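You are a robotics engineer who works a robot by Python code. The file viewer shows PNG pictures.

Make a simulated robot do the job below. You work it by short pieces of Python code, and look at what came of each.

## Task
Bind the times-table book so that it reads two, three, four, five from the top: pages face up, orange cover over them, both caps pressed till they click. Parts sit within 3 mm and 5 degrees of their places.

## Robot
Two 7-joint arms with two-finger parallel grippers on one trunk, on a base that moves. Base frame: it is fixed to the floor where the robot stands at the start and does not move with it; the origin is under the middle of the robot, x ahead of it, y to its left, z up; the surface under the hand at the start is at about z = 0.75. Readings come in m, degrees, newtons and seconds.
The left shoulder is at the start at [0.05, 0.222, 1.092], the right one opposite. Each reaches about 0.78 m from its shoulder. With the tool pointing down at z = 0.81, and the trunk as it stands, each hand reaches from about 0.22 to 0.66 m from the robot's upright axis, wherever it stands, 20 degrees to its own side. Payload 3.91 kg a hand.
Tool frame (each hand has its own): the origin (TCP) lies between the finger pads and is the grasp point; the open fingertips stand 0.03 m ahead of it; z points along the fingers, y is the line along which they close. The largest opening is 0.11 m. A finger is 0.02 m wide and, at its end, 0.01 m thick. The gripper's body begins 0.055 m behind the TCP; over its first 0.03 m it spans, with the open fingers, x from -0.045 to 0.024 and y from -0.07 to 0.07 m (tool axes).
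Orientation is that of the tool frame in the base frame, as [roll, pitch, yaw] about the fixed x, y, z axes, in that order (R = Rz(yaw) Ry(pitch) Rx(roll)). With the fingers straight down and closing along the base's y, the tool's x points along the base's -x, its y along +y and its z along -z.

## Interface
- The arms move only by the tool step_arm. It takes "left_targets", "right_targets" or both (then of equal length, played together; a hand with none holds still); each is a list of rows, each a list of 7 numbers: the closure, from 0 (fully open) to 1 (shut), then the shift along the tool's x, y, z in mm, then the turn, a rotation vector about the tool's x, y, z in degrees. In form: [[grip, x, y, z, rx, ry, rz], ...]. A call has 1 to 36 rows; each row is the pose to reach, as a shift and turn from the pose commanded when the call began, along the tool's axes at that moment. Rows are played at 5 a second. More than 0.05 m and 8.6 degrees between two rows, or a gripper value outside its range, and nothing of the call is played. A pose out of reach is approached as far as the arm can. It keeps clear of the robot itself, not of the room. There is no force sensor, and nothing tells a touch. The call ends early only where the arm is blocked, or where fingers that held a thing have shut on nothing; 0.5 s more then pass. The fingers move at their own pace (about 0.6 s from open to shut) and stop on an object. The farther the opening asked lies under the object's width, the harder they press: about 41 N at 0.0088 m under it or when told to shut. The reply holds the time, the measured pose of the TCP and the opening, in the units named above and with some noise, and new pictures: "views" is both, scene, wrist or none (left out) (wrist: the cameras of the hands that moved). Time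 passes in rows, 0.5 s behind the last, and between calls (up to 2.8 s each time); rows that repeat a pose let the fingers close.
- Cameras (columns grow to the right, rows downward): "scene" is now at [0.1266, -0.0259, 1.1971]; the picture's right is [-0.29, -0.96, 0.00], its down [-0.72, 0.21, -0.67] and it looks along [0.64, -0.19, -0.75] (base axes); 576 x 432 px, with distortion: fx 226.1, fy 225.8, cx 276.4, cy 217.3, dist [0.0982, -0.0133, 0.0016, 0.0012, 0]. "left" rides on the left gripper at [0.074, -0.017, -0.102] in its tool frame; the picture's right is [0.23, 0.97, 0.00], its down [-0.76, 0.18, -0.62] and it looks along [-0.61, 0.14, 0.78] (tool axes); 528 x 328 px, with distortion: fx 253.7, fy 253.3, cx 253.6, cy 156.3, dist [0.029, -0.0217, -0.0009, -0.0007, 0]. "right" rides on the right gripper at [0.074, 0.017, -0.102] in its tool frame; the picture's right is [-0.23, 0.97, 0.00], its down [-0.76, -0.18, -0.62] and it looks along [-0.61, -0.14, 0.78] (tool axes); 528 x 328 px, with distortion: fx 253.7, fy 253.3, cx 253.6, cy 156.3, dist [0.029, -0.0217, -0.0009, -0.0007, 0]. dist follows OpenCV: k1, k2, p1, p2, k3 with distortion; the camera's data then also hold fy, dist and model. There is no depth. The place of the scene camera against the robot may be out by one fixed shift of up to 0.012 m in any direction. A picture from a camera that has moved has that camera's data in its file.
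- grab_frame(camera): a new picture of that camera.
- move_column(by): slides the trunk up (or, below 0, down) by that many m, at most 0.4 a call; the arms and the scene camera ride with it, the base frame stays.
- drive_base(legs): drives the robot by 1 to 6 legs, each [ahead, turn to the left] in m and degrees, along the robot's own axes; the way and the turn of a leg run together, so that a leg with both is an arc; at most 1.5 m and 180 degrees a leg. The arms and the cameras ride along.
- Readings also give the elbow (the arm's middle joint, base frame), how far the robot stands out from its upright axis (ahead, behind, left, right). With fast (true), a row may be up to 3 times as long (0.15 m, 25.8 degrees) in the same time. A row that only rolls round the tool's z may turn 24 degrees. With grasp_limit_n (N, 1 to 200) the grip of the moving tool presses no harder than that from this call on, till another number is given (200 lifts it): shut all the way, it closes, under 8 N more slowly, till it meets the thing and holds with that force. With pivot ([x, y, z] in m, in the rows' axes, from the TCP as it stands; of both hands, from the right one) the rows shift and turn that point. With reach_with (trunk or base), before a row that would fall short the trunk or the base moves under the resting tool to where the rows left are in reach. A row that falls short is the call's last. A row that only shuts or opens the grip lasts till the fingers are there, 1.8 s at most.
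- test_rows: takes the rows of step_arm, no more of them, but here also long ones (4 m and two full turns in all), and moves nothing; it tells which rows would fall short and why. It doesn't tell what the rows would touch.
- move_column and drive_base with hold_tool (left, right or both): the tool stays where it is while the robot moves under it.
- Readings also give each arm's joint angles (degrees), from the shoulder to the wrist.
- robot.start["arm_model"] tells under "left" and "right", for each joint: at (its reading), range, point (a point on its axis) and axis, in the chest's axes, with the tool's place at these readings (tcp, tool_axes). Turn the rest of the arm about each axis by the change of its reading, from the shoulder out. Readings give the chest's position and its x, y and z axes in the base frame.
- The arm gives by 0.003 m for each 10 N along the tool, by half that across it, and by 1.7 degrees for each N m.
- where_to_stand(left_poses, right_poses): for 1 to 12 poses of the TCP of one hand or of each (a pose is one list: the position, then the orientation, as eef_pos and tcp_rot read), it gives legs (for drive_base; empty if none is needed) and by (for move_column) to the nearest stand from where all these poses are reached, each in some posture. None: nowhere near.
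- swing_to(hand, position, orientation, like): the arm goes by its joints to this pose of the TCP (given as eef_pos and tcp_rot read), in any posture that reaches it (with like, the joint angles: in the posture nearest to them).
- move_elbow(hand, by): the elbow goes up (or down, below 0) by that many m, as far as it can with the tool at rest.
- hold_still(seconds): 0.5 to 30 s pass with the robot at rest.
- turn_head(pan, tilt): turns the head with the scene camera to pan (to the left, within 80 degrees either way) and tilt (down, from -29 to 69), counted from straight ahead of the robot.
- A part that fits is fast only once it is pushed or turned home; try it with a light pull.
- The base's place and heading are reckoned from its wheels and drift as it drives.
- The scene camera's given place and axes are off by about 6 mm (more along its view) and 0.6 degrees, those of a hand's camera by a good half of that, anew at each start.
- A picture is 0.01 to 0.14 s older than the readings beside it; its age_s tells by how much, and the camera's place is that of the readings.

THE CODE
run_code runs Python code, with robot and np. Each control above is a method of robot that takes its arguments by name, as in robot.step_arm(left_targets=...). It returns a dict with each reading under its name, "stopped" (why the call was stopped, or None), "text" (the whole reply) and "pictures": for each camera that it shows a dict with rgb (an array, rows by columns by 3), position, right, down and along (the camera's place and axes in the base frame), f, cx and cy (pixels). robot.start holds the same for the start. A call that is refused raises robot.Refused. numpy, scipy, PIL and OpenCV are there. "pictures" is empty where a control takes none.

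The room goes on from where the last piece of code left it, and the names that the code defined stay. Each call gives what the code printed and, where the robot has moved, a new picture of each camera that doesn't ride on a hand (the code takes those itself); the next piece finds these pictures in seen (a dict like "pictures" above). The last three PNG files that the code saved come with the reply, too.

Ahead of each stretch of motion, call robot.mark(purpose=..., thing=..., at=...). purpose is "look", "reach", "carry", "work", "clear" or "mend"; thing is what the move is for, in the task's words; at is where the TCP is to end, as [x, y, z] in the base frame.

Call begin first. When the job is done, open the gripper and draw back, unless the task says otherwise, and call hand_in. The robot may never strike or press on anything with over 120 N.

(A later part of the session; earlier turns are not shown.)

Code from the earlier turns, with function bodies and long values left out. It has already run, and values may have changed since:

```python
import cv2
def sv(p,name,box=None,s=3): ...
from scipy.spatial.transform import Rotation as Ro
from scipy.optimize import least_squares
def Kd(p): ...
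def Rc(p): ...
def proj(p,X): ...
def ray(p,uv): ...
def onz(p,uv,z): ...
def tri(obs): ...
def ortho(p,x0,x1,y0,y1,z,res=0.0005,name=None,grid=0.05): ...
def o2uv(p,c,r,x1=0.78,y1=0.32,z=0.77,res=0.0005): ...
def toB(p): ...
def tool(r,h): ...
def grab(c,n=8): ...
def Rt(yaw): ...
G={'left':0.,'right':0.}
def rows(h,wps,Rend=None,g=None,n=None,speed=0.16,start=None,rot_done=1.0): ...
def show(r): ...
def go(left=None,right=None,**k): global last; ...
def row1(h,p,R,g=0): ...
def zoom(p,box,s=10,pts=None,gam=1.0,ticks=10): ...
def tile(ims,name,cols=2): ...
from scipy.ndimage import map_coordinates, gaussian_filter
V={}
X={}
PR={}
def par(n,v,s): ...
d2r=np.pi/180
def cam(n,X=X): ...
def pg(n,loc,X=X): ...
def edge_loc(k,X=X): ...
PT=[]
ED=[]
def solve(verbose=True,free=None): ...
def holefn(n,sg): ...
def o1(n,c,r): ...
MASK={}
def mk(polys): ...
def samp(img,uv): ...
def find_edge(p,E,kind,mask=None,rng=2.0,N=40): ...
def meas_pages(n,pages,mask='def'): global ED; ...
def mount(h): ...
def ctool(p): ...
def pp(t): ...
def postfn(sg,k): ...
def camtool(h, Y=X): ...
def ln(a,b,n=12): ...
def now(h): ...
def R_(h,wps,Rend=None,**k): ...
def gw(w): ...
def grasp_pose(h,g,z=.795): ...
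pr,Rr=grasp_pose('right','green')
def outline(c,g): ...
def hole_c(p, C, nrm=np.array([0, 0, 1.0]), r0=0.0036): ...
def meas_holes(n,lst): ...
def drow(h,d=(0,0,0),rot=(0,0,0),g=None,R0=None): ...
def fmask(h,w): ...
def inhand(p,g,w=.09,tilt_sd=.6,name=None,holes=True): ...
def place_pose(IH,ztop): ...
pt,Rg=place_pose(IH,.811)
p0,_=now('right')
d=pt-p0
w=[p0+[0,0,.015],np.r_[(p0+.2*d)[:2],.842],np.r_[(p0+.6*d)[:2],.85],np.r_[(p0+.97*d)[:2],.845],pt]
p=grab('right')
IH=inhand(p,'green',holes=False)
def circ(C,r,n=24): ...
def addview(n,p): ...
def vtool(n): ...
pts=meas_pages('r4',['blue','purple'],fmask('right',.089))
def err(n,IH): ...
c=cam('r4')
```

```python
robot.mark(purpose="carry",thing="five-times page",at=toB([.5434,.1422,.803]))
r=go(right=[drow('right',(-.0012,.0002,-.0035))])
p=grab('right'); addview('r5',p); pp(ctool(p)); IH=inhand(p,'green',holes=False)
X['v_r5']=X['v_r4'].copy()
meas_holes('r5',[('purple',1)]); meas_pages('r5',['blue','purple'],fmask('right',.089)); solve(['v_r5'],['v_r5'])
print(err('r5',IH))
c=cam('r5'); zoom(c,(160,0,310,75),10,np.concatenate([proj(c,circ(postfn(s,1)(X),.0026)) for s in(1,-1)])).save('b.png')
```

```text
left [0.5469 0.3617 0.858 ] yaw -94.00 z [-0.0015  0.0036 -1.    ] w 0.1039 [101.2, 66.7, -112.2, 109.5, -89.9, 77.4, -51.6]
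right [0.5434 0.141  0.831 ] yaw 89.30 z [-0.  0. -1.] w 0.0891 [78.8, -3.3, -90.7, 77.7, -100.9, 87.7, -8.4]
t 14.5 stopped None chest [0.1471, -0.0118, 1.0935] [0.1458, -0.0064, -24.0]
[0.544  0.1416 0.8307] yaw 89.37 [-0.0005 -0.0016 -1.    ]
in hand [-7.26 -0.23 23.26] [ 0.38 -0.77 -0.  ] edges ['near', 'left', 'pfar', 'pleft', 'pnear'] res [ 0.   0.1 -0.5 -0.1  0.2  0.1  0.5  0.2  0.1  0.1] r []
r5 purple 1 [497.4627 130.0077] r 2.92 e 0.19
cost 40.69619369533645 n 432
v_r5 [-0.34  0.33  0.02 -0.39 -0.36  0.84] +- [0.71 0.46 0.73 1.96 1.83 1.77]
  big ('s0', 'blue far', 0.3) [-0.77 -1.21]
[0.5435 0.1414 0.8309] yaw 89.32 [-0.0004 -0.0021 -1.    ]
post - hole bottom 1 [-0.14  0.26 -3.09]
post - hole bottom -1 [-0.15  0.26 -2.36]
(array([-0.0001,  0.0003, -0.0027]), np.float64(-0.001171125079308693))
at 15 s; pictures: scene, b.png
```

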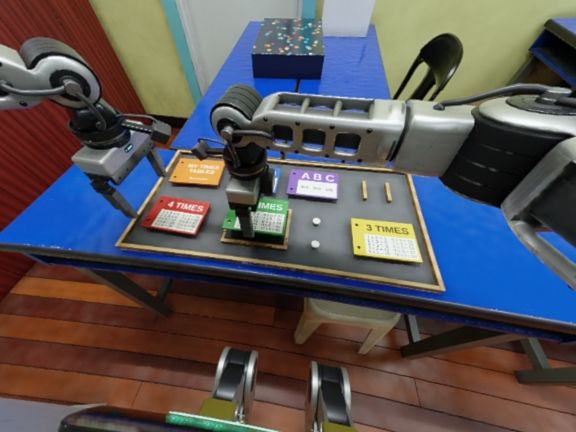

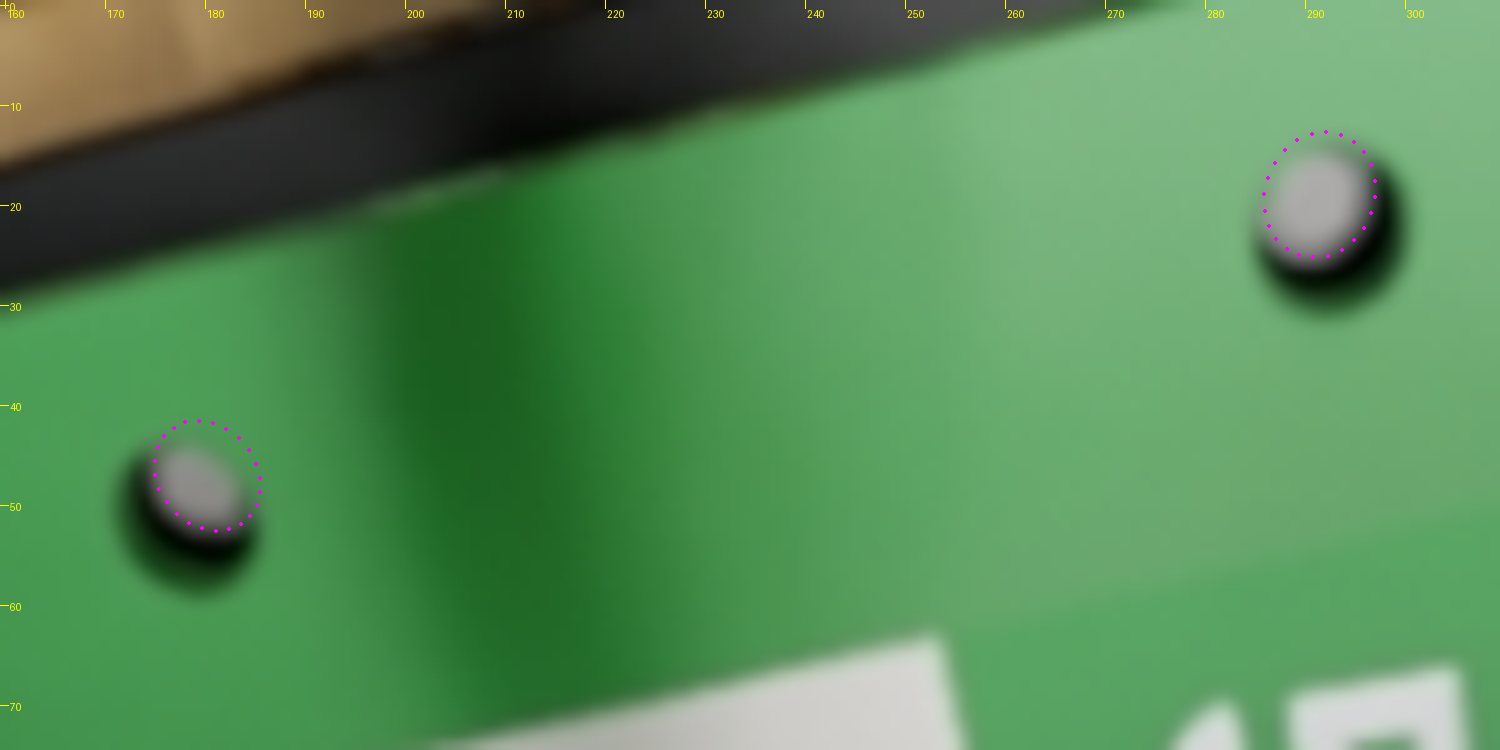

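```python
R0=now('right')[1]
r=go(right=[drow('right',(-.0002,.0002,-z),R0=R0) for z in(.003,.006,.010)])
p=grab('right'); addview('r6',p); pp(ctool(p))
meas_holes('r6',[('purple',1)]); solve(False,['v_r6']); meas_pages('r6',['blue','purple'],fmask('right',.089)); solve(['v_r6'],['v_r6'])
IH=inhand(V['r4'],'green',holes=False); inhand(p,'green',holes=False)
print(err('r6',IH))
c=cam('r6'); zoom(c,(160,0,310,75),10,np.concatenate([proj(c,circ(postfn(s,1)(X),.0026)) for s in(1,-1)])).save('b.png')
```

```text
left [0.5469 0.3617 0.858 ] yaw -94.00 z [-0.0015  0.0036 -1.    ] w 0.1039 [101.2, 66.7, -112.2, 109.5, -89.9, 77.4, -51.6]
right [0.5429 0.1416 0.8204] yaw 89.30 z [ 0.0017 -0.     -1.    ] w 0.0891 [78.0, -3.4, -91.5, 77.3, -101.6, 86.7, -8.4]
t 15.6 stopped None chest [0.1471, -0.0118, 1.0935] [0.1458, -0.0064, -24.0]
[0.5427 0.1419 0.8213] yaw 89.21 [ 0.0007 -0.0002 -1.    ]
r6 purple 1 [507.7685 137.2118] r 2.98 e 0.18
cost 40.82459315540881 n 442
v_r6 [ 0.06 -0.04 -0.07 -0.62  0.48 -0.02] +- [0.3  0.4  0.54 1.75 1.63 1.61]
  big ('s0', 'blue far', 0.3) [-0.77 -1.21]
in hand [-7.72 -0.4  24.31] [ 0.36 -0.02 -0.01] edges ['near', 'far', 'pfar', 'pleft', 'pnear'] res [-0.  -0.  -0.1  0.1  0.1 -0.   0.  -0.   0.   0. ] r []
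in hand [-7.7  -0.38 24.16] [ 0.23 -0.17  0.05] edges ['near', 'far', 'pfar', 'pleft', 'pnear'] res [ 0.  -0.   0.  -0.1  0.1  0.   0.  -0.   0.   0. ] r []
[0.5428 0.1419 0.8214] yaw 89.23 [ 0.001  -0.0009 -1.    ]
post - hole bottom 1 [0.72 0.24 7.81]
post - hole bottom -1 [0.72 0.15 7.89]
(array([0.0007, 0.0002, 0.0079]), np.float64(0.09304048988916316))
at 16 s; pictures: scene, b.png
```

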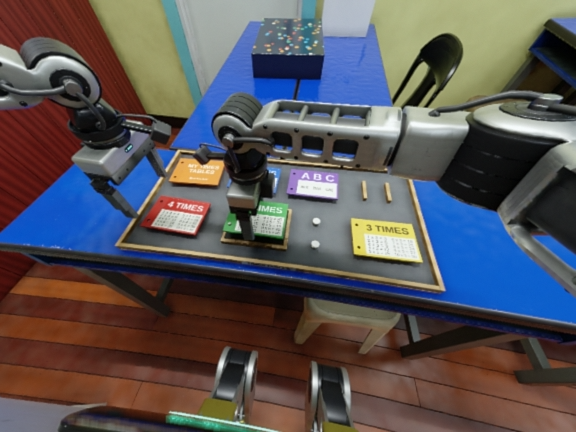

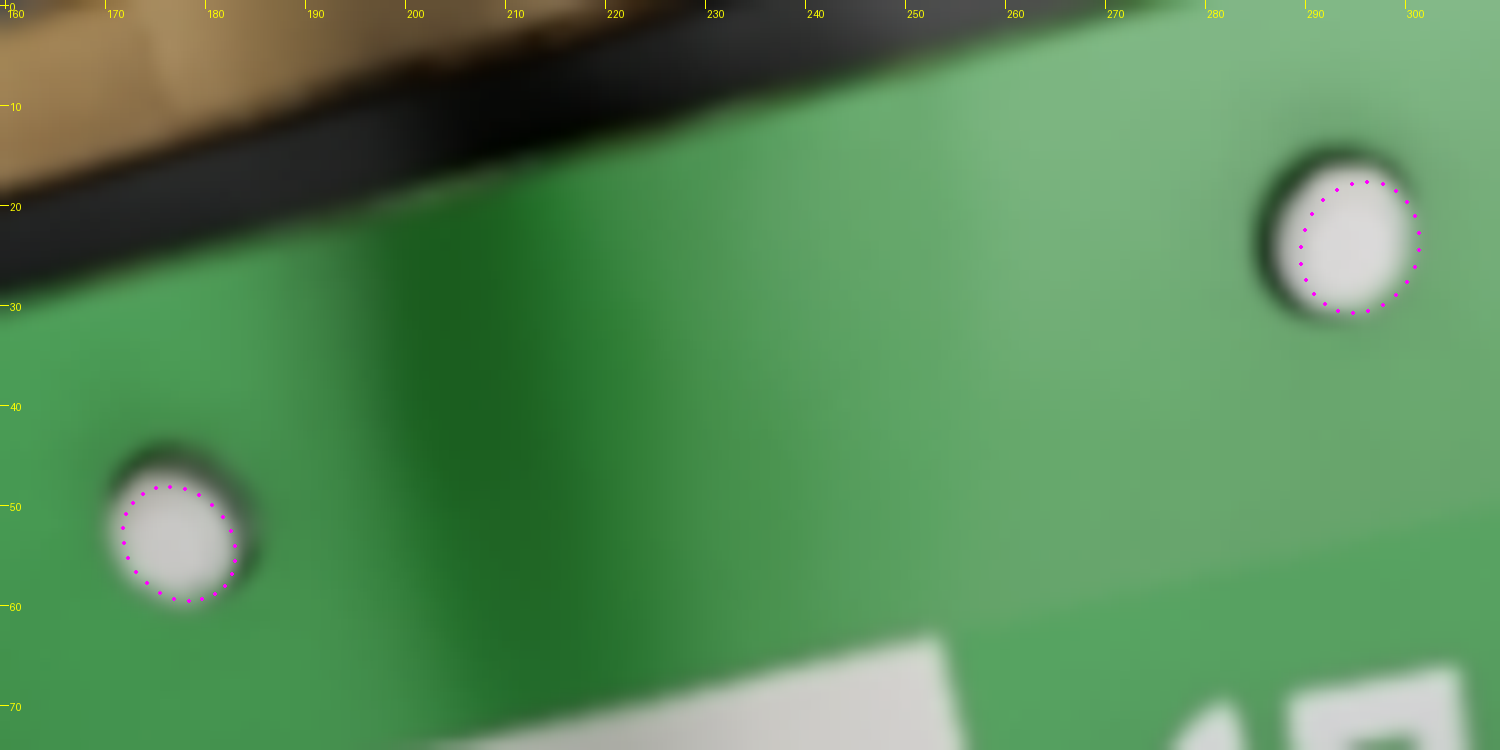

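```python
PT.append(('r6',postfn(1,1),np.array([294.3,23.6]),.4,'post')); PT.append(('r6',postfn(-1,1),np.array([176.3,53.6]),.4,'post'))
R0=now('right')[1]
r=go(right=[drow('right',(.0002,.0002,-z),R0=R0) for z in(.005,.012,.0183)])
p=grab('right'); addview('r7',p); pp(ctool(p))
meas_pages('r7',['blue','purple'],fmask('right',.089)); solve(['v_r7','bind','zb'])
inhand(p,'green',holes=False)
print(err('r7',IH))
c=cam('r7'); pts=np.concatenate([proj(c,circ(postfn(s,1)(X),.0028)) for s in(1,-1)]); zoom(c,(150,0,320,85),9,pts).save('b.png')
zoom(c,(0,0,528,230),3,np.concatenate([outline(c,'blue'),outline(c,'purple')])).save('a.png')
```

```text
left [0.5467 0.3615 0.8584] yaw -94.00 z [ 0.0002  0.0035 -1.    ] w 0.1039 [101.2, 66.7, -112.2, 109.5, -90.0, 77.4, -51.6]
right [0.5428 0.1426 0.8037] yaw 89.30 z [-0.  0. -1.] w 0.0891 [76.4, -3.8, -92.7, 75.9, -102.8, 85.1, -9.1]
t 16.4 stopped None chest [0.1466, -0.0118, 1.0937] [0.1457, -0.0064, -24.0]
[0.5422 0.1421 0.8039] yaw 89.24 [ 0.0011 -0.0025 -1.    ]
cost 50.85440968786416 n 590
bind [543.1  134.49 -11.04] +- [0.46 0.43 3.19]
zb [772.09 800.99] +- [1.13 0.94]
v_r7 [ 0.02  0.14 -0.02 -0.11  0.03  0.04] +- [0.99 0.56 1.   2.01 2.09 1.92]
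  big ('s0', 'blue far', 0.3) [-0.77 -1.21]
in hand [-7.49 -0.27 23.66] [ 0.25 -0.66  0.02] edges ['near', 'left', 'pfar', 'pleft', 'pnear'] res [ 0.1  0.1 -0.3 -0.1  0.2  0.1  0.4  0.2  0.  -0. ] r []
[0.5422 0.142  0.804 ] yaw 89.24 [ 0.0011 -0.0026 -1.    ]
post - hole bottom 1 [ 1.24  0.31 25.06]
post - hole bottom -1 [ 1.23  0.18 25.15]
(array([0.0012, 0.0002, 0.0251]), np.float64(0.13520799884741017))
at 16 s; pictures: scene, b.png, a.png
```

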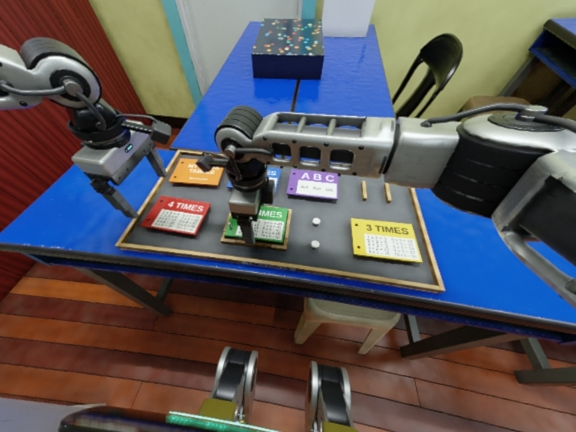

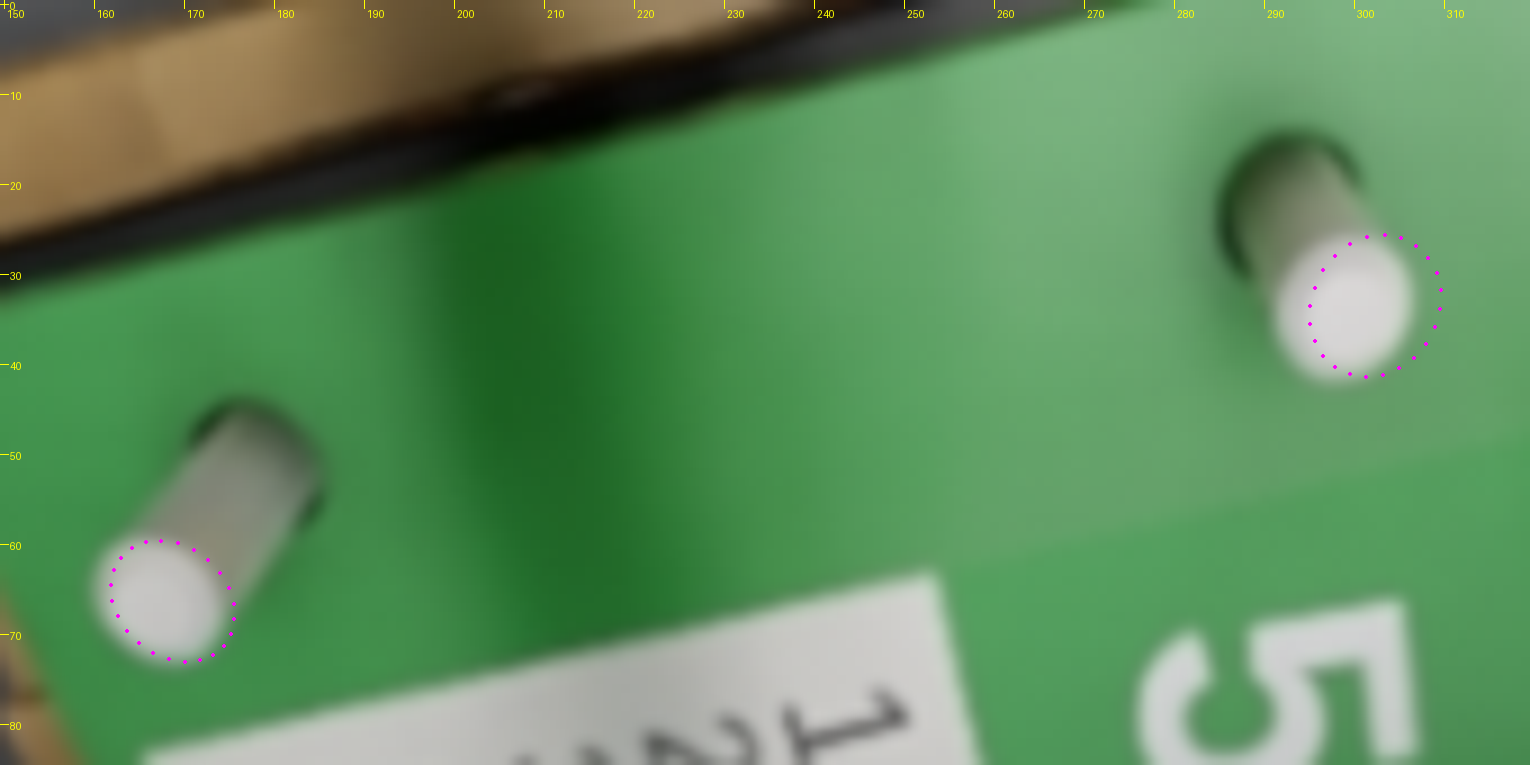

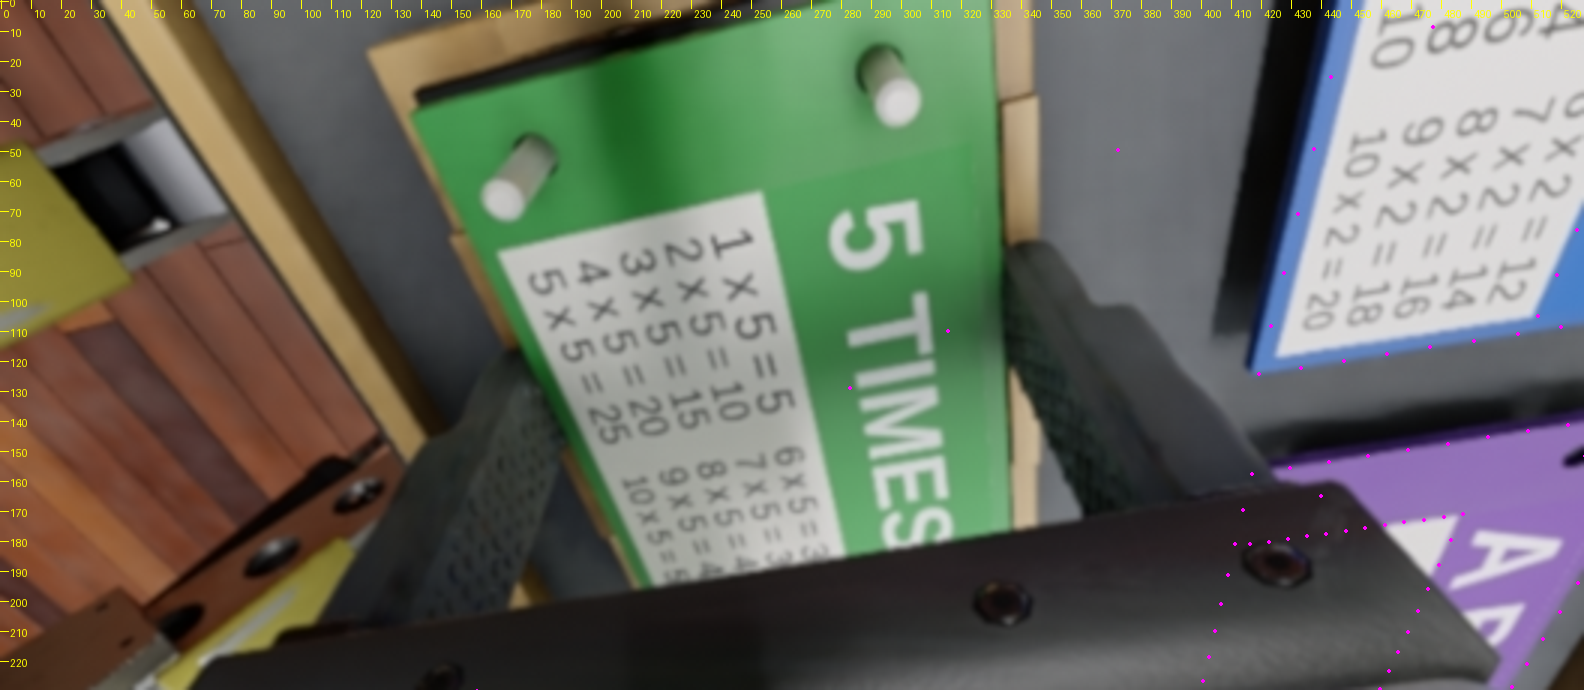

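```python
PT.append(('r7',postfn(1,1),np.array([298.9,33.6]),.25,'post')); PT.append(('r7',postfn(-1,1),np.array([167.1,66.3]),.25,'post'))
solve(False,['v_r7'])
meas_pages('r7',['blue','purple'],fmask('right',.089))
ED[:]=[e for e in ED if not(e[0]=='s0' and e[4]=='blue far')]
par('jig',[.5435,.1346,-.009],[.002,.002,.02]); par('jd',[.0535,.071,.0295,.039],.002); par('jz',[.768,.7725],.004)
def jig3(loc,k,Y):
    q=pg('jig',loc,Y); q[:,2]=Y['jz'][k]; return q
def jedge(k,Y):
    w,l,a,b=Y['jd']
    e={'Wfar':([(w,b),(w,-b)],1),'Wnear':([(-w,-b),(-w,b)],1),'Wleft':([(-a,l),(a,l)],1),'Wright':([(a,-l),(-a,-l)],1),
       'PfarL':([(w,l),(w,b+.004)],0),'PfarR':([(w,-b-.004),(w,-l)],0),'PnearL':([(-w,b+.004),(-w,l)],0),'PnearR':([(-w,-l),(-w,-b-.004)],0),
       'PleftN':([(-w,l),(-a-.003,l)],0),'PleftF':([(a+.003,l),(w,l)],0),'PrightN':([(-a-.003,-l),(-w,-l)],0),'PrightF':([(w,-l),(a+.003,-l)],0)}[k]
    return jig3(e[0],e[1],Y)
JK=['Wfar','Wnear','Wleft','Wright','PfarL','PfarR','PnearL','PnearR','PleftN','PleftF','PrightN','PrightF']
def heldmask(h,IH,w=.089):
    m=fmask(h,w); c=camtool(h)
    loc=np.array([(a*.046,b*.0635,z) for a in(1,-1) for b in(1,0,-1) for z in(0,-.004)])
    m2=np.zeros_like(m); cv2.fillConvexPoly(m2,cv2.convexHull(proj(c,loc@IH[1].T+IH[0]).round().astype(np.int32)),1)
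    return m|cv2.dilate(m2,np.ones((3,3),np.uint8))
def meas_jig(n,mask='def'):
    ED[:]=[e for e in ED if not(e[0]==n and e[4].split()[0]=='jig')]
    p=cam(n); allp=[]
    if isinstance(mask,str): mask=MASK.get(p['cam'])
    for k in JK:
        E=jedge(k,X); dirn=(E[1]-E[0])/np.linalg.norm(E[1]-E[0]); out=np.array([-dirn[1],dirn[0],0])
        if (p['position']-E.mean(0))@out>0.0: continue
        m=find_edge(p,E,k,mask,rng=2.2,N=50)
        if m is None: continue
        ED.append((n,(lambda Y,k=k:jedge(k,Y)),m[0],.25 if k[0]=='W' else .35,'jig '+k)); allp+=list(m[1])
    return allp
HM=heldmask('right',IH)
for it in range(2):
    pts={n:meas_jig(n,HM if n in['r4','r5','r6','r7'] else 'def') for n in ['l0','r0','s1','l1','r1','l2','r4','r5','r6','r7']}
    solve(it==1)
print(err('r7',IH))
zoom(V['r7'],(0,0,528,230),3,pts['r7']).save('a.png'); zoom(V['l2'],(150,0,400,120),6,pts['l2']).save('b.png')
```

```text
cost 49.18256349127886 n 649
m_scene [ 6.54  1.24  0.58  4.19 -4.8   1.2 ] +- [1.61 1.44 1.2  2.39 2.72 1.98]
m_left [ 2.57 -3.73  0.43 -1.01  2.22  0.45] +- [0.34 0.5  0.7  1.94 1.76 1.56]
m_right [-0.19  2.49 -1.07 -1.41 -4.52 -4.14] +- [0.3  0.48 0.68 1.62 1.46 1.47]
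drift [-2.61  0.4  -5.57] +- [0.96 1.23 1.66]
v_s0 [ 0.01 -0.11 -0.    0.05  0.13  0.27] +- [0.91 0.88 0.83 1.7  1.74 1.64]
v_l0 [ 0.49  0.63  0.42 -1.44  2.03  0.15] +- [0.85 0.81 0.76 1.67 1.67 1.52]
v_r0 [-0.73 -0.64 -0.22  0.95 -0.95 -0.17] +- [0.84 0.81 0.74 1.63 1.48 1.5 ]
v_s1 [ 0.09  0.13  0.01  0.11 -0.32 -0.22] +- [0.91 0.88 0.83 1.7  1.73 1.64]
v_l1 [ 0.28 -0.59 -0.41  0.99 -0.68  0.53] +- [0.69 0.7  0.61 1.66 1.47 1.31]
v_r1 [ 0.39 -0.3  -0.39  0.04  0.32 -0.08] +- [0.69 0.75 0.73 1.6  1.33 1.16]
v_l2 [ 0.07  0.36 -0.52 -0.21 -0.58 -2.22] +- [0.5  0.56 0.51 1.68 1.56 1.37]
v_r2 [-0.59 -0.08  0.03  0.8   0.54 -0.97] +- [0.6  0.57 0.53 1.8  1.56 1.39]
orange [689.98 322.79  41.81] +- [0.63 0.61 3.4 ]
blue [686.37 169.44 -46.01] +- [0.47 0.43 2.26]
purple [684.45  17.29 -26.01] +- [0.47 0.48 3.73]
green [ 682.91 -134.71   24.25] +- [0.55 0.57 2.25]
red [545.13 322.09 -65.91] +- [0.53 0.57 2.5 ]
yellow [ 540.17 -133.96    6.71] +- [0.51 0.55 2.7 ]
zp [771.68] +- [0.86]
dim [44.73 62.59] +- [0.11 0.17]
hole [27.94 52.09] +- [0.08 0.16]
panel [-41.21   6.58 -59.05  38.93] +- [0.11 0.06 0.18 0.15]
tip [ 9.53 55.14 29.9 ] +- [0.16 0.17 0.57]
bind [543.06 134.52  -9.26] +- [0.4  0.42 2.51]
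zb [771.84 800.83] +- [1.08 0.87]
capF [569.81   4.4  766.67] +- [0.71 0.55 1.22]
capN [509.64   5.18 766.9 ] +- [0.85 0.73 1.77]
v_l3 [ 0.46 -0.72 -0.1   0.57  0.36  1.13] +- [0.61 0.58 0.6  1.94 1.72 1.47]
v_r3 [ 0.04 -0.48 -0.03  0.4   0.36  0.79] +- [0.56 0.48 0.51 1.72 1.45 1.39]
v_r4 [ 1.26 -0.31 -0.26 -0.27  1.46  0.74] +- [0.44 0.47 0.43 1.73 1.45 1.28]
v_r5 [-0.18  0.27  0.2  -0.33 -0.34  0.68] +- [0.54 0.52 0.55 1.98 1.87 1.7 ]
v_r6 [ 0.16 -0.11  0.16 -0.66  0.84 -0.07] +- [0.41 0.46 0.42 1.73 1.39 1.22]
v_r7 [ 1.1   0.33 -0.51  0.09 -1.5  -1.45] +- [0.41 0.46 0.4  1.75 1.53 1.24]
jig [543.05 135.09 -10.74] +- [0.4  0.42 2.24]
jd [53.49 71.07 29.5  39.  ] +- [0.21 0.29 2.   2.  ]
jz [766.65 770.52] +- [1.01 0.98]
  big ('s0', 'orange far', 0.3) [-0.8  -0.38]
[0.5431 0.142  0.8045] yaw 89.25 [-0.0009 -0.0019 -1.    ]
post - hole bottom 1 [ 0.28  0.4  24.44]
post - hole bottom -1 [ 0.28  0.18 24.42]
(array([0.0003, 0.0003, 0.0244]), np.float64(0.22519151739136806))
at 16 s; pictures: a.png, b.png
```

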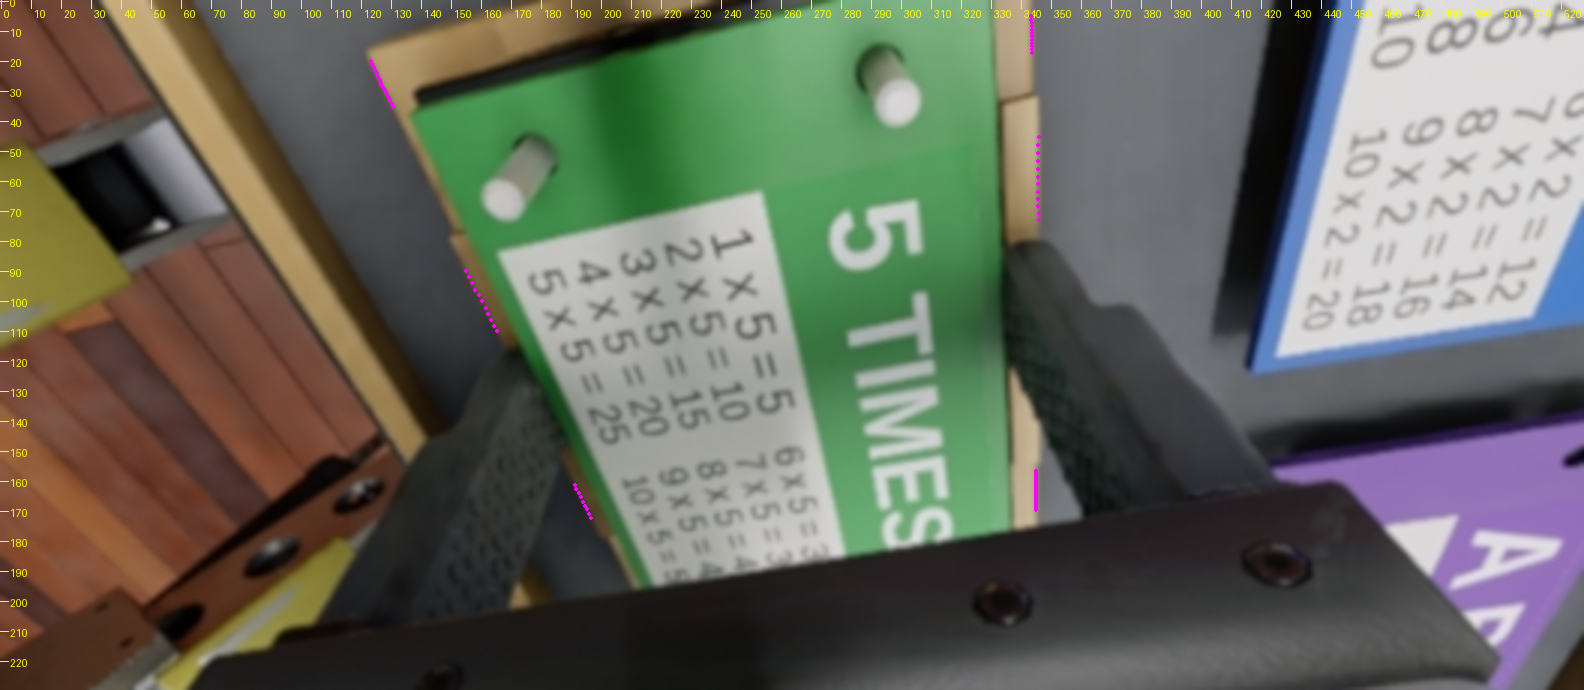

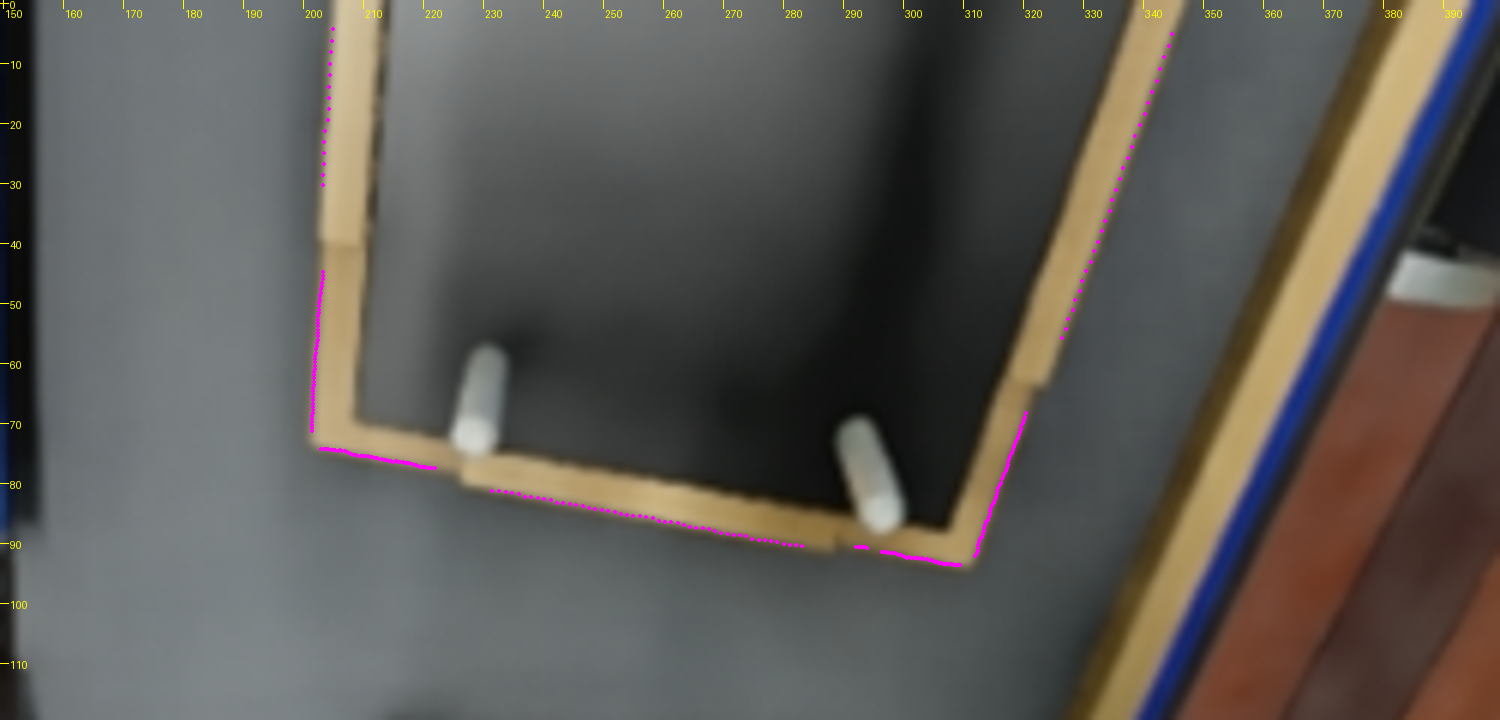

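```python
R0=now('right')[1]
robot.mark(purpose="carry",thing="five-times page",at=toB([.5433,.1422,.8015]))
r=go(right=[drow('right',(.0002,.0002,-.003),R0=R0),drow('right',(.0002,.0002,-.003),R0=R0,g=gw(.104))])
addview('r8',grab('right'))
p0,_=now('right'); pr,Rr=grasp_pose('right','yellow'); pl,Rl=grasp_pose('left','red',.7962)
mid=np.array([.541,.03,.84])
robot.mark(purpose="reach",thing="four-times page (left hand); right hand draws clear toward the three-times page",at=toB(pl))
r=go(right=R_('right',[p0+[0,-.002,.018],p0+[0,-.04,.034],mid],Rr,n=8),left=R_('left',[pl+[0,.002,.022],pl],Rl,n=8))
addview('r9',grab('right')); addview('l4',grab('left')); pp(ctool(V['l4'])); print(pl)
c=cam('r9'); zoom(c,(0,0,528,230),3,np.r_[outline(c,'purple'),outline(c,'yellow'),proj(c,X['capF']),proj(c,X['capN'])]).save('a.png')
c=cam('l4'); zoom(c,(0,0,528,230),3,np.r_[outline(c,'red')]).save('b.png')
c=cam('r8'); zoom(c,(100,0,400,200),5,np.concatenate([proj(c,circ(postfn(s,1)(X),.0029)) for s in(1,-1)])).save('c.png')
```

```text
left [0.5466 0.3614 0.8581] yaw -94.00 z [-0.0015  0.0036 -1.    ] w 0.1039 [101.1, 66.6, -112.2, 109.5, -90.0, 77.4, -51.6]
right [0.5425 0.1409 0.8021] yaw 89.30 z [-0.     -0.0017 -1.    ] w 0.1041 [76.2, -3.8, -92.8, 75.7, -102.9, 84.9, -9.3]
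t 17.1 stopped None chest [0.1466, -0.0118, 1.0935] [0.1458, -0.0064, -24.0]
left [0.5437 0.3315 0.7969] yaw -93.60 z [-0.002  -0.0034 -1.    ] w 0.1039 [95.5, 60.5, -117.3, 108.6, -94.6, 67.7, -44.8]
right [0.5393 0.0297 0.8354] yaw 90.30 z [ 0.0035  0.0053 -1.    ] w 0.1042 [80.0, 18.4, -90.4, 99.0, -100.2, 87.7, -9.9]
t 19.2 stopped None chest [0.1478, -0.0111, 1.0902] [0.1458, -0.0064, -24.0]
[0.5451 0.3306 0.7947] yaw -93.48 [-0.0028 -0.002  -1.    ]
[0.5457 0.3301 0.7962]
at 19 s; pictures: scene, a.png, b.png, c.png
```

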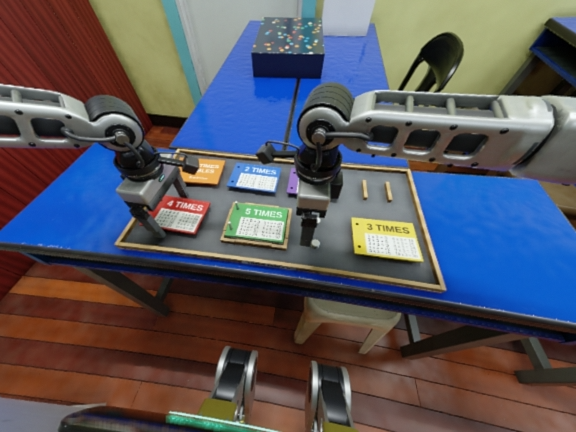

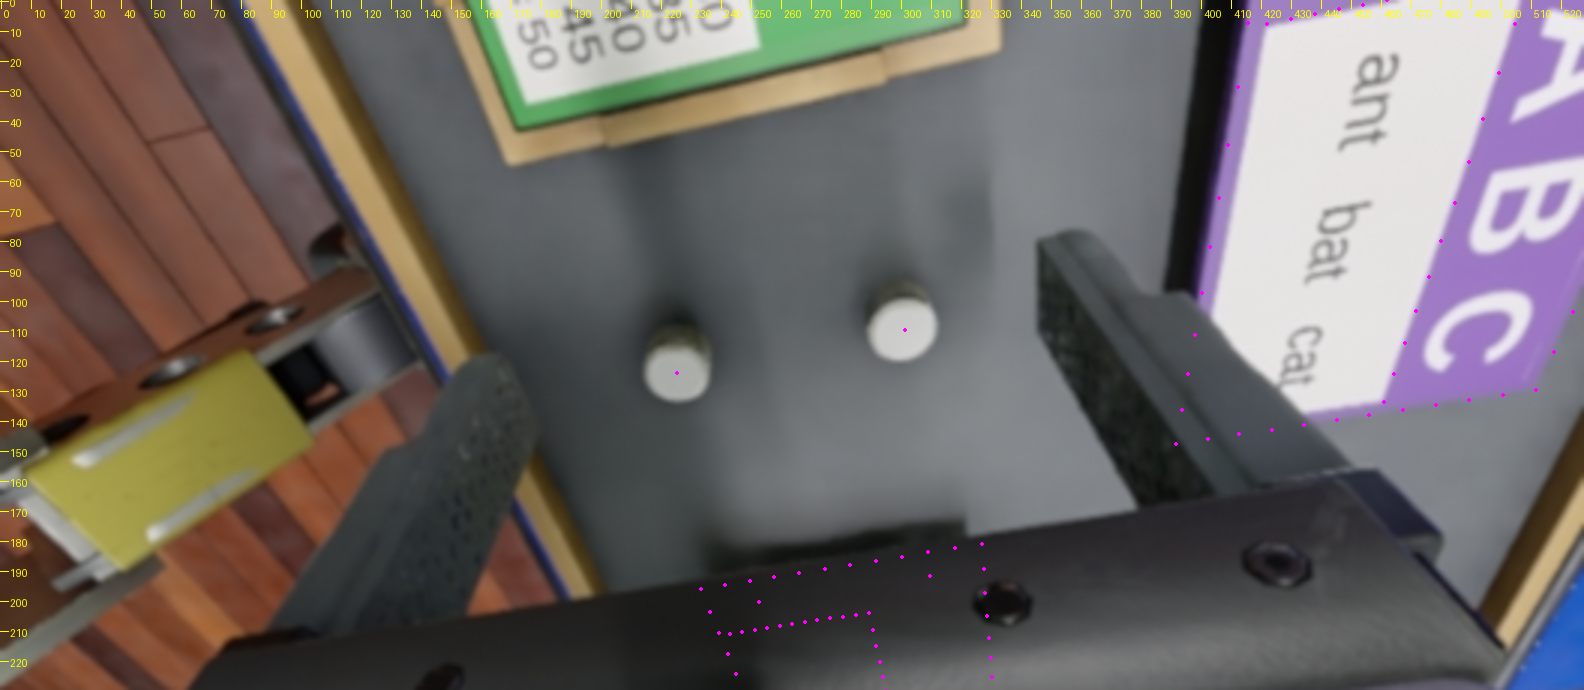

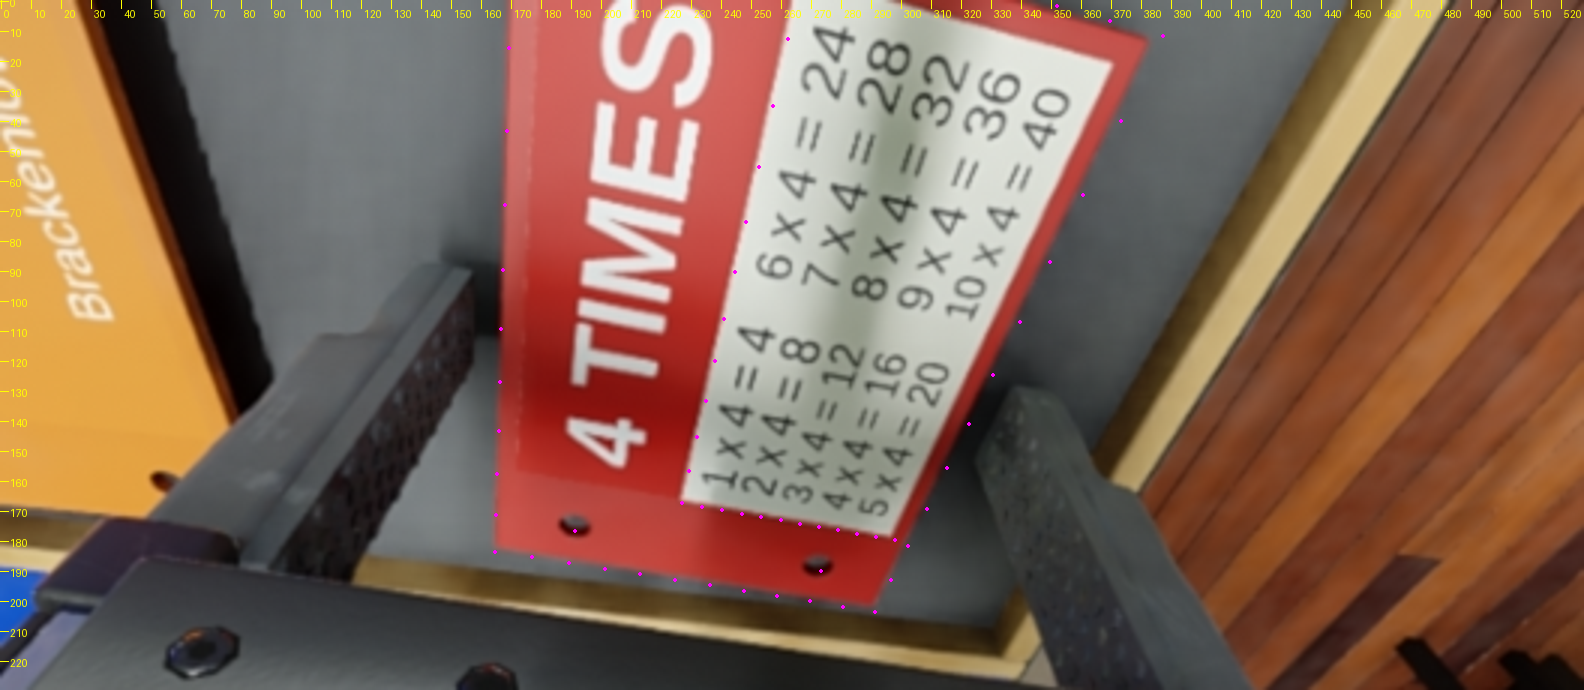

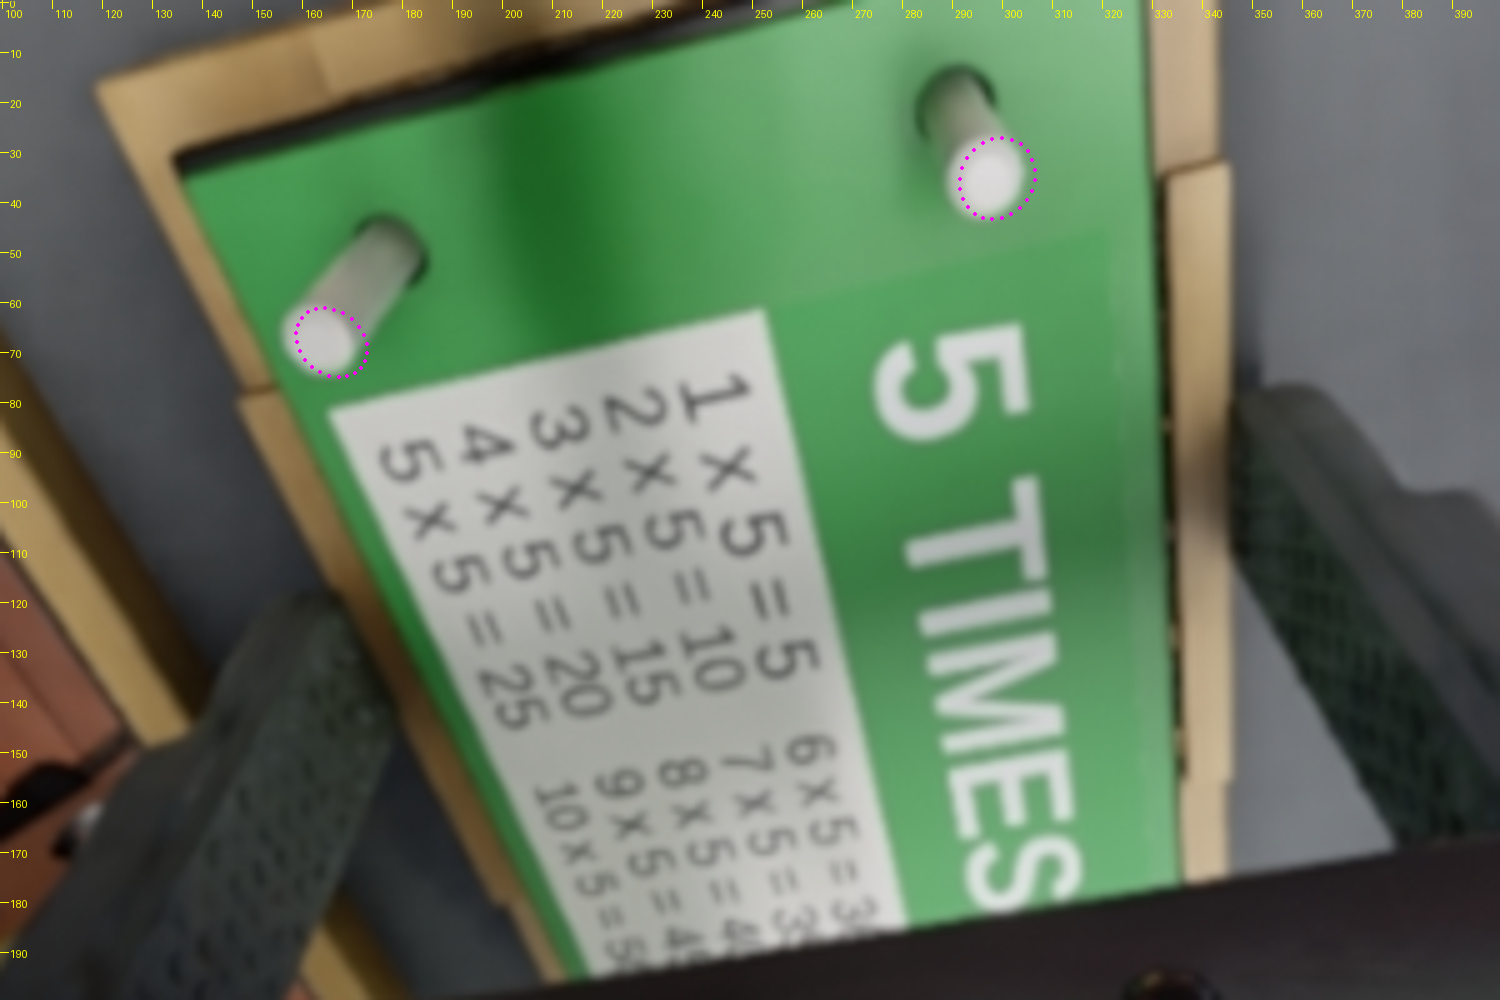

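```python
def disc_c(p,C,r0,span=.4):
    C=np.array(C,float).ravel()
    if 'sm' not in p: p['sm']=gaussian_filter(p['rgbf'],(.6,.6,0))
    a=np.linspace(0,2*np.pi,48,endpoint=False); rr=np.linspace(r0*(1-span),r0*(1+span),80); D=np.c_[np.cos(a),np.sin(a),0*a]
    for it in range(5):
        Q=C+D[:,None]*rr[None,:,None]; I=samp(p['sm'],proj(p,Q.reshape(-1,3)).reshape(48,80,2)).min(-1)
        g=gaussian_filter(np.gradient(I,axis=1),(0,3)); rad=rr[g.argmin(1)]
        A=np.c_[np.cos(a),np.sin(a),np.ones(48)]; w=np.ones(48)
        for k in range(5):
            s=np.linalg.lstsq(A*w[:,None],rad*w,rcond=None)[0]; w=1/np.sqrt(1+((A@s-rad)/.0002)**2)
        C=C+[s[0],s[1],0]
    return proj(p,C)[0],s[2],np.std(A@s-rad)
def meas_posts(n,sgs=(1,-1)):
    c=cam(n)
    for sg in sgs:
        uv,r,e=disc_c(c,postfn(sg,1)(X),.003,.6); print(n,'post',sg,uv,'r %.2f e %.2f'%(r*1e3,e*1e3)); PT.append((n,postfn(sg,1),uv,.25,'post'))
def meas_caps(n,ks=('capF','capN')):
    c=cam(n)
    for k in ks:
        uv,r,e=disc_c(c,X[k],.009); print(n,k,uv,'r %.2f e %.2f'%(r*1e3,e*1e3)); PT.append((n,(lambda Y,k=k:Y[k]),uv,.25,k))
meas_posts('r8'); meas_caps('r9'); meas_holes('l4',[('red',1),('red',-1)])
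solve(False,['v_r8','v_r9','v_l4'])
for it in range(2):
    meas_jig('r8',fmask('right',.104)); meas_pages('r8',['blue','purple'],fmask('right',.104))
    meas_jig('r9',fmask('right',.104)); meas_pages('r9',['purple'],fmask('right',.104))
    meas_pages('l4',['red','orange'],fmask('left',.104))
    solve(False,['v_r8','v_r9','v_l4'])
solve(['bind','zb','zp','jig','jz','jd','capF','capN','red','m_left','m_right','v_l4','dim','hole','panel'])
pp(vtool('l4')); print(grasp_pose('left','red')[0],X['red'][2]/d2r)
inhand(V['l4'],'red',.104)
t,R=vtool('r8'); ih=inhand(V['r8'],'green',.104,holes=False); print('page5',t+R@ih[0])
c=cam('r9'); zoom(c,(200,85,325,145),12,np.concatenate([proj(c,circ(X[k]-[0,0,z],.009)) for k in('capF','capN') for z in(0,.012)]),gam=.7).save('a.png')
```

```text
r8 post 1 [296.6303  35.0171] r 2.86 e 0.28
r8 post -1 [163.2147  67.6645] r 2.91 e 0.09
r9 capF [300.4991 109.749 ] r 8.58 e 0.13
r9 capN [225.2257 124.3892] r 8.44 e 0.27
l4 red 1 [191.1967 174.96  ] r 3.24 e 0.40
l4 red -1 [272.1547 189.4555] r 2.32 e 0.62
cost 64.94234596548127 n 723
m_left [ 2.62 -3.58  0.18 -0.44  2.12  0.53] +- [0.32 0.48 0.68 1.79 1.63 1.49]
m_right [-0.11  2.31 -1.13 -2.35 -4.87 -4.26] +- [0.29 0.46 0.66 1.42 1.35 1.39]
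red [545.11 322.24 -65.65] +- [0.46 0.5  2.18]
zp [771.48] +- [0.82]
dim [44.77 62.53] +- [0.1  0.15]
hole [27.97 52.06] +- [0.08 0.14]
panel [-41.22   6.58 -59.02  38.87] +- [0.1  0.05 0.16 0.13]
bind [542.89 134.67  -9.78] +- [0.35 0.37 2.2 ]
zb [771.31 800.5 ] +- [1.04 0.82]
capF [569.58   4.45 766.39] +- [0.42 0.49 0.98]
capN [509.55   5.02 766.83] +- [0.44 0.49 0.95]
jig [542.99 135.03 -10.91] +- [0.35 0.36 1.83]
jd [53.59 71.2  29.5  39.  ] +- [0.21 0.23 2.   2.  ]
jz [766.29 770.18] +- [0.96 0.93]
v_l4 [ 0.58  0.65 -1.4   0.51 -0.1   0.36] +- [0.52 0.51 0.55 1.86 1.78 1.67]
  big ('r4', 'post', 0.5) [-1.37  0.06]
  big ('l4', 'red hole', 0.3) [-0.09 -0.85]
  big ('s0', 'orange far', 0.3) [-0.8  -0.38]
[0.5446 0.3301 0.7961] yaw -93.50 [-0.0029 -0.0026 -1.    ]
[0.5456 0.3302 0.795 ] -3.761750777236505
in hand [ 7.82 -1.09 24.77] [ 0.24  0.04 -0.24] edges ['near', 'far', 'left', 'pfar', 'pleft', 'pnear'] res [ 0.  -0.1 -0.3  0.   0.2 -0.   0.   0.1 -0.  -0.1  0.1  0.  -0.2  0.1 -0.  -0.2] r [np.float64(3.3), np.float64(2.84)]
in hand [-8.02 -0.36 22.64] [ 0.16 -2.85  0.05] edges ['far', 'pfar', 'pnear'] res [-0.1 -0.2  0.3  0.2  0.1  0.1] r []
page5 [0.5434 0.1337 0.7799]
at 19 s; pictures: a.png
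```

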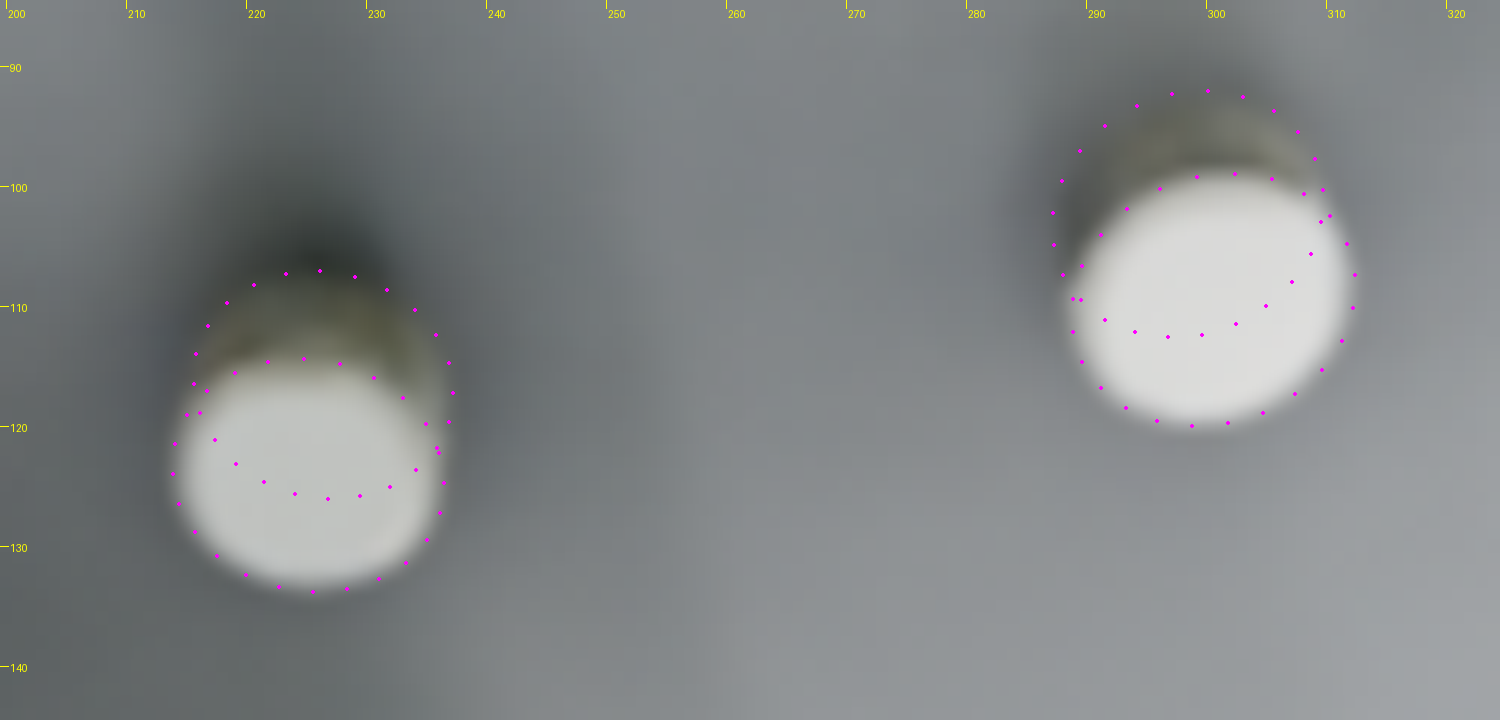

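```python
PT[:]=[q for q in PT if not(q[0]=='l4' and q[4]=='red hole')]
def fitpage(views,g,z0,name=None,rng0=3.5):
    x0=np.r_[X['bind'][:2],z0,0,0,X['bind'][2]]; x=x0.copy()
    def T(x,loc): loc=np.atleast_2d(loc); return np.c_[loc,np.zeros(len(loc))]@Ro.from_rotvec(x[3:]).as_matrix().T+x[:3]
    for it in range(4):
        ed=[];pts={}
        for i,(c,mask,ks) in enumerate(views):
            pts[i]=[]
            for k in ks:
                m=find_edge(c,T(x,edge_loc(k)),k,mask,rng=rng0 if it==0 else 2,N=90)
                if m is not None: ed.append((c,k,m[0])); pts[i]+=list(m[1])
        def f(x):
            o=[(x-x0)/np.array([.002,.002,.004,.05,.05,.03])]
            for c,k,nm in ed:
                E=(T(x,edge_loc(k))-c['position'])@Rc(c).T; l=np.cross(*E); l/=np.hypot(l[0],l[1]); o.append(nm@l*c['f']/.25)
            return np.concatenate(o)
        so=least_squares(f,x,x_scale=1e-3,loss='soft_l1',f_scale=2); x=so.x
    print(g,np.round(x[:3]*1e3,2),np.round(x[3:]/d2r,2),[e[1] for e in ed],np.round(so.fun[6:]*.25,1))
    if name: zoom(views[0][0],(60,0,440,230),4,pts[0]).save(name)
    return x
m=fmask('right',.104)
fitpage([(cam('r8'),m,['pfar','pleft','pnear','left','near','far']),(cam('r9'),m,['pfar','pright','pnear'])],'green',.776,'a.png')
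p=grab('scene'); zoom(p,(205,190,305,255),14,gam=.8).save('b.png')
```

```text
green [542.93 134.92 776.61] [ 1.54  0.45 -0.93] ['pfar', 'pleft', 'pnear', 'left', 'far', 'pright', 'pnear'] [ 0.1 -0.1  0.2  0.1 -0.1  0.5 -0.   0.   0.2 -0.3  0.3  0.1 -0.1 -0.1]
at 19 s; pictures: a.png, b.png
```

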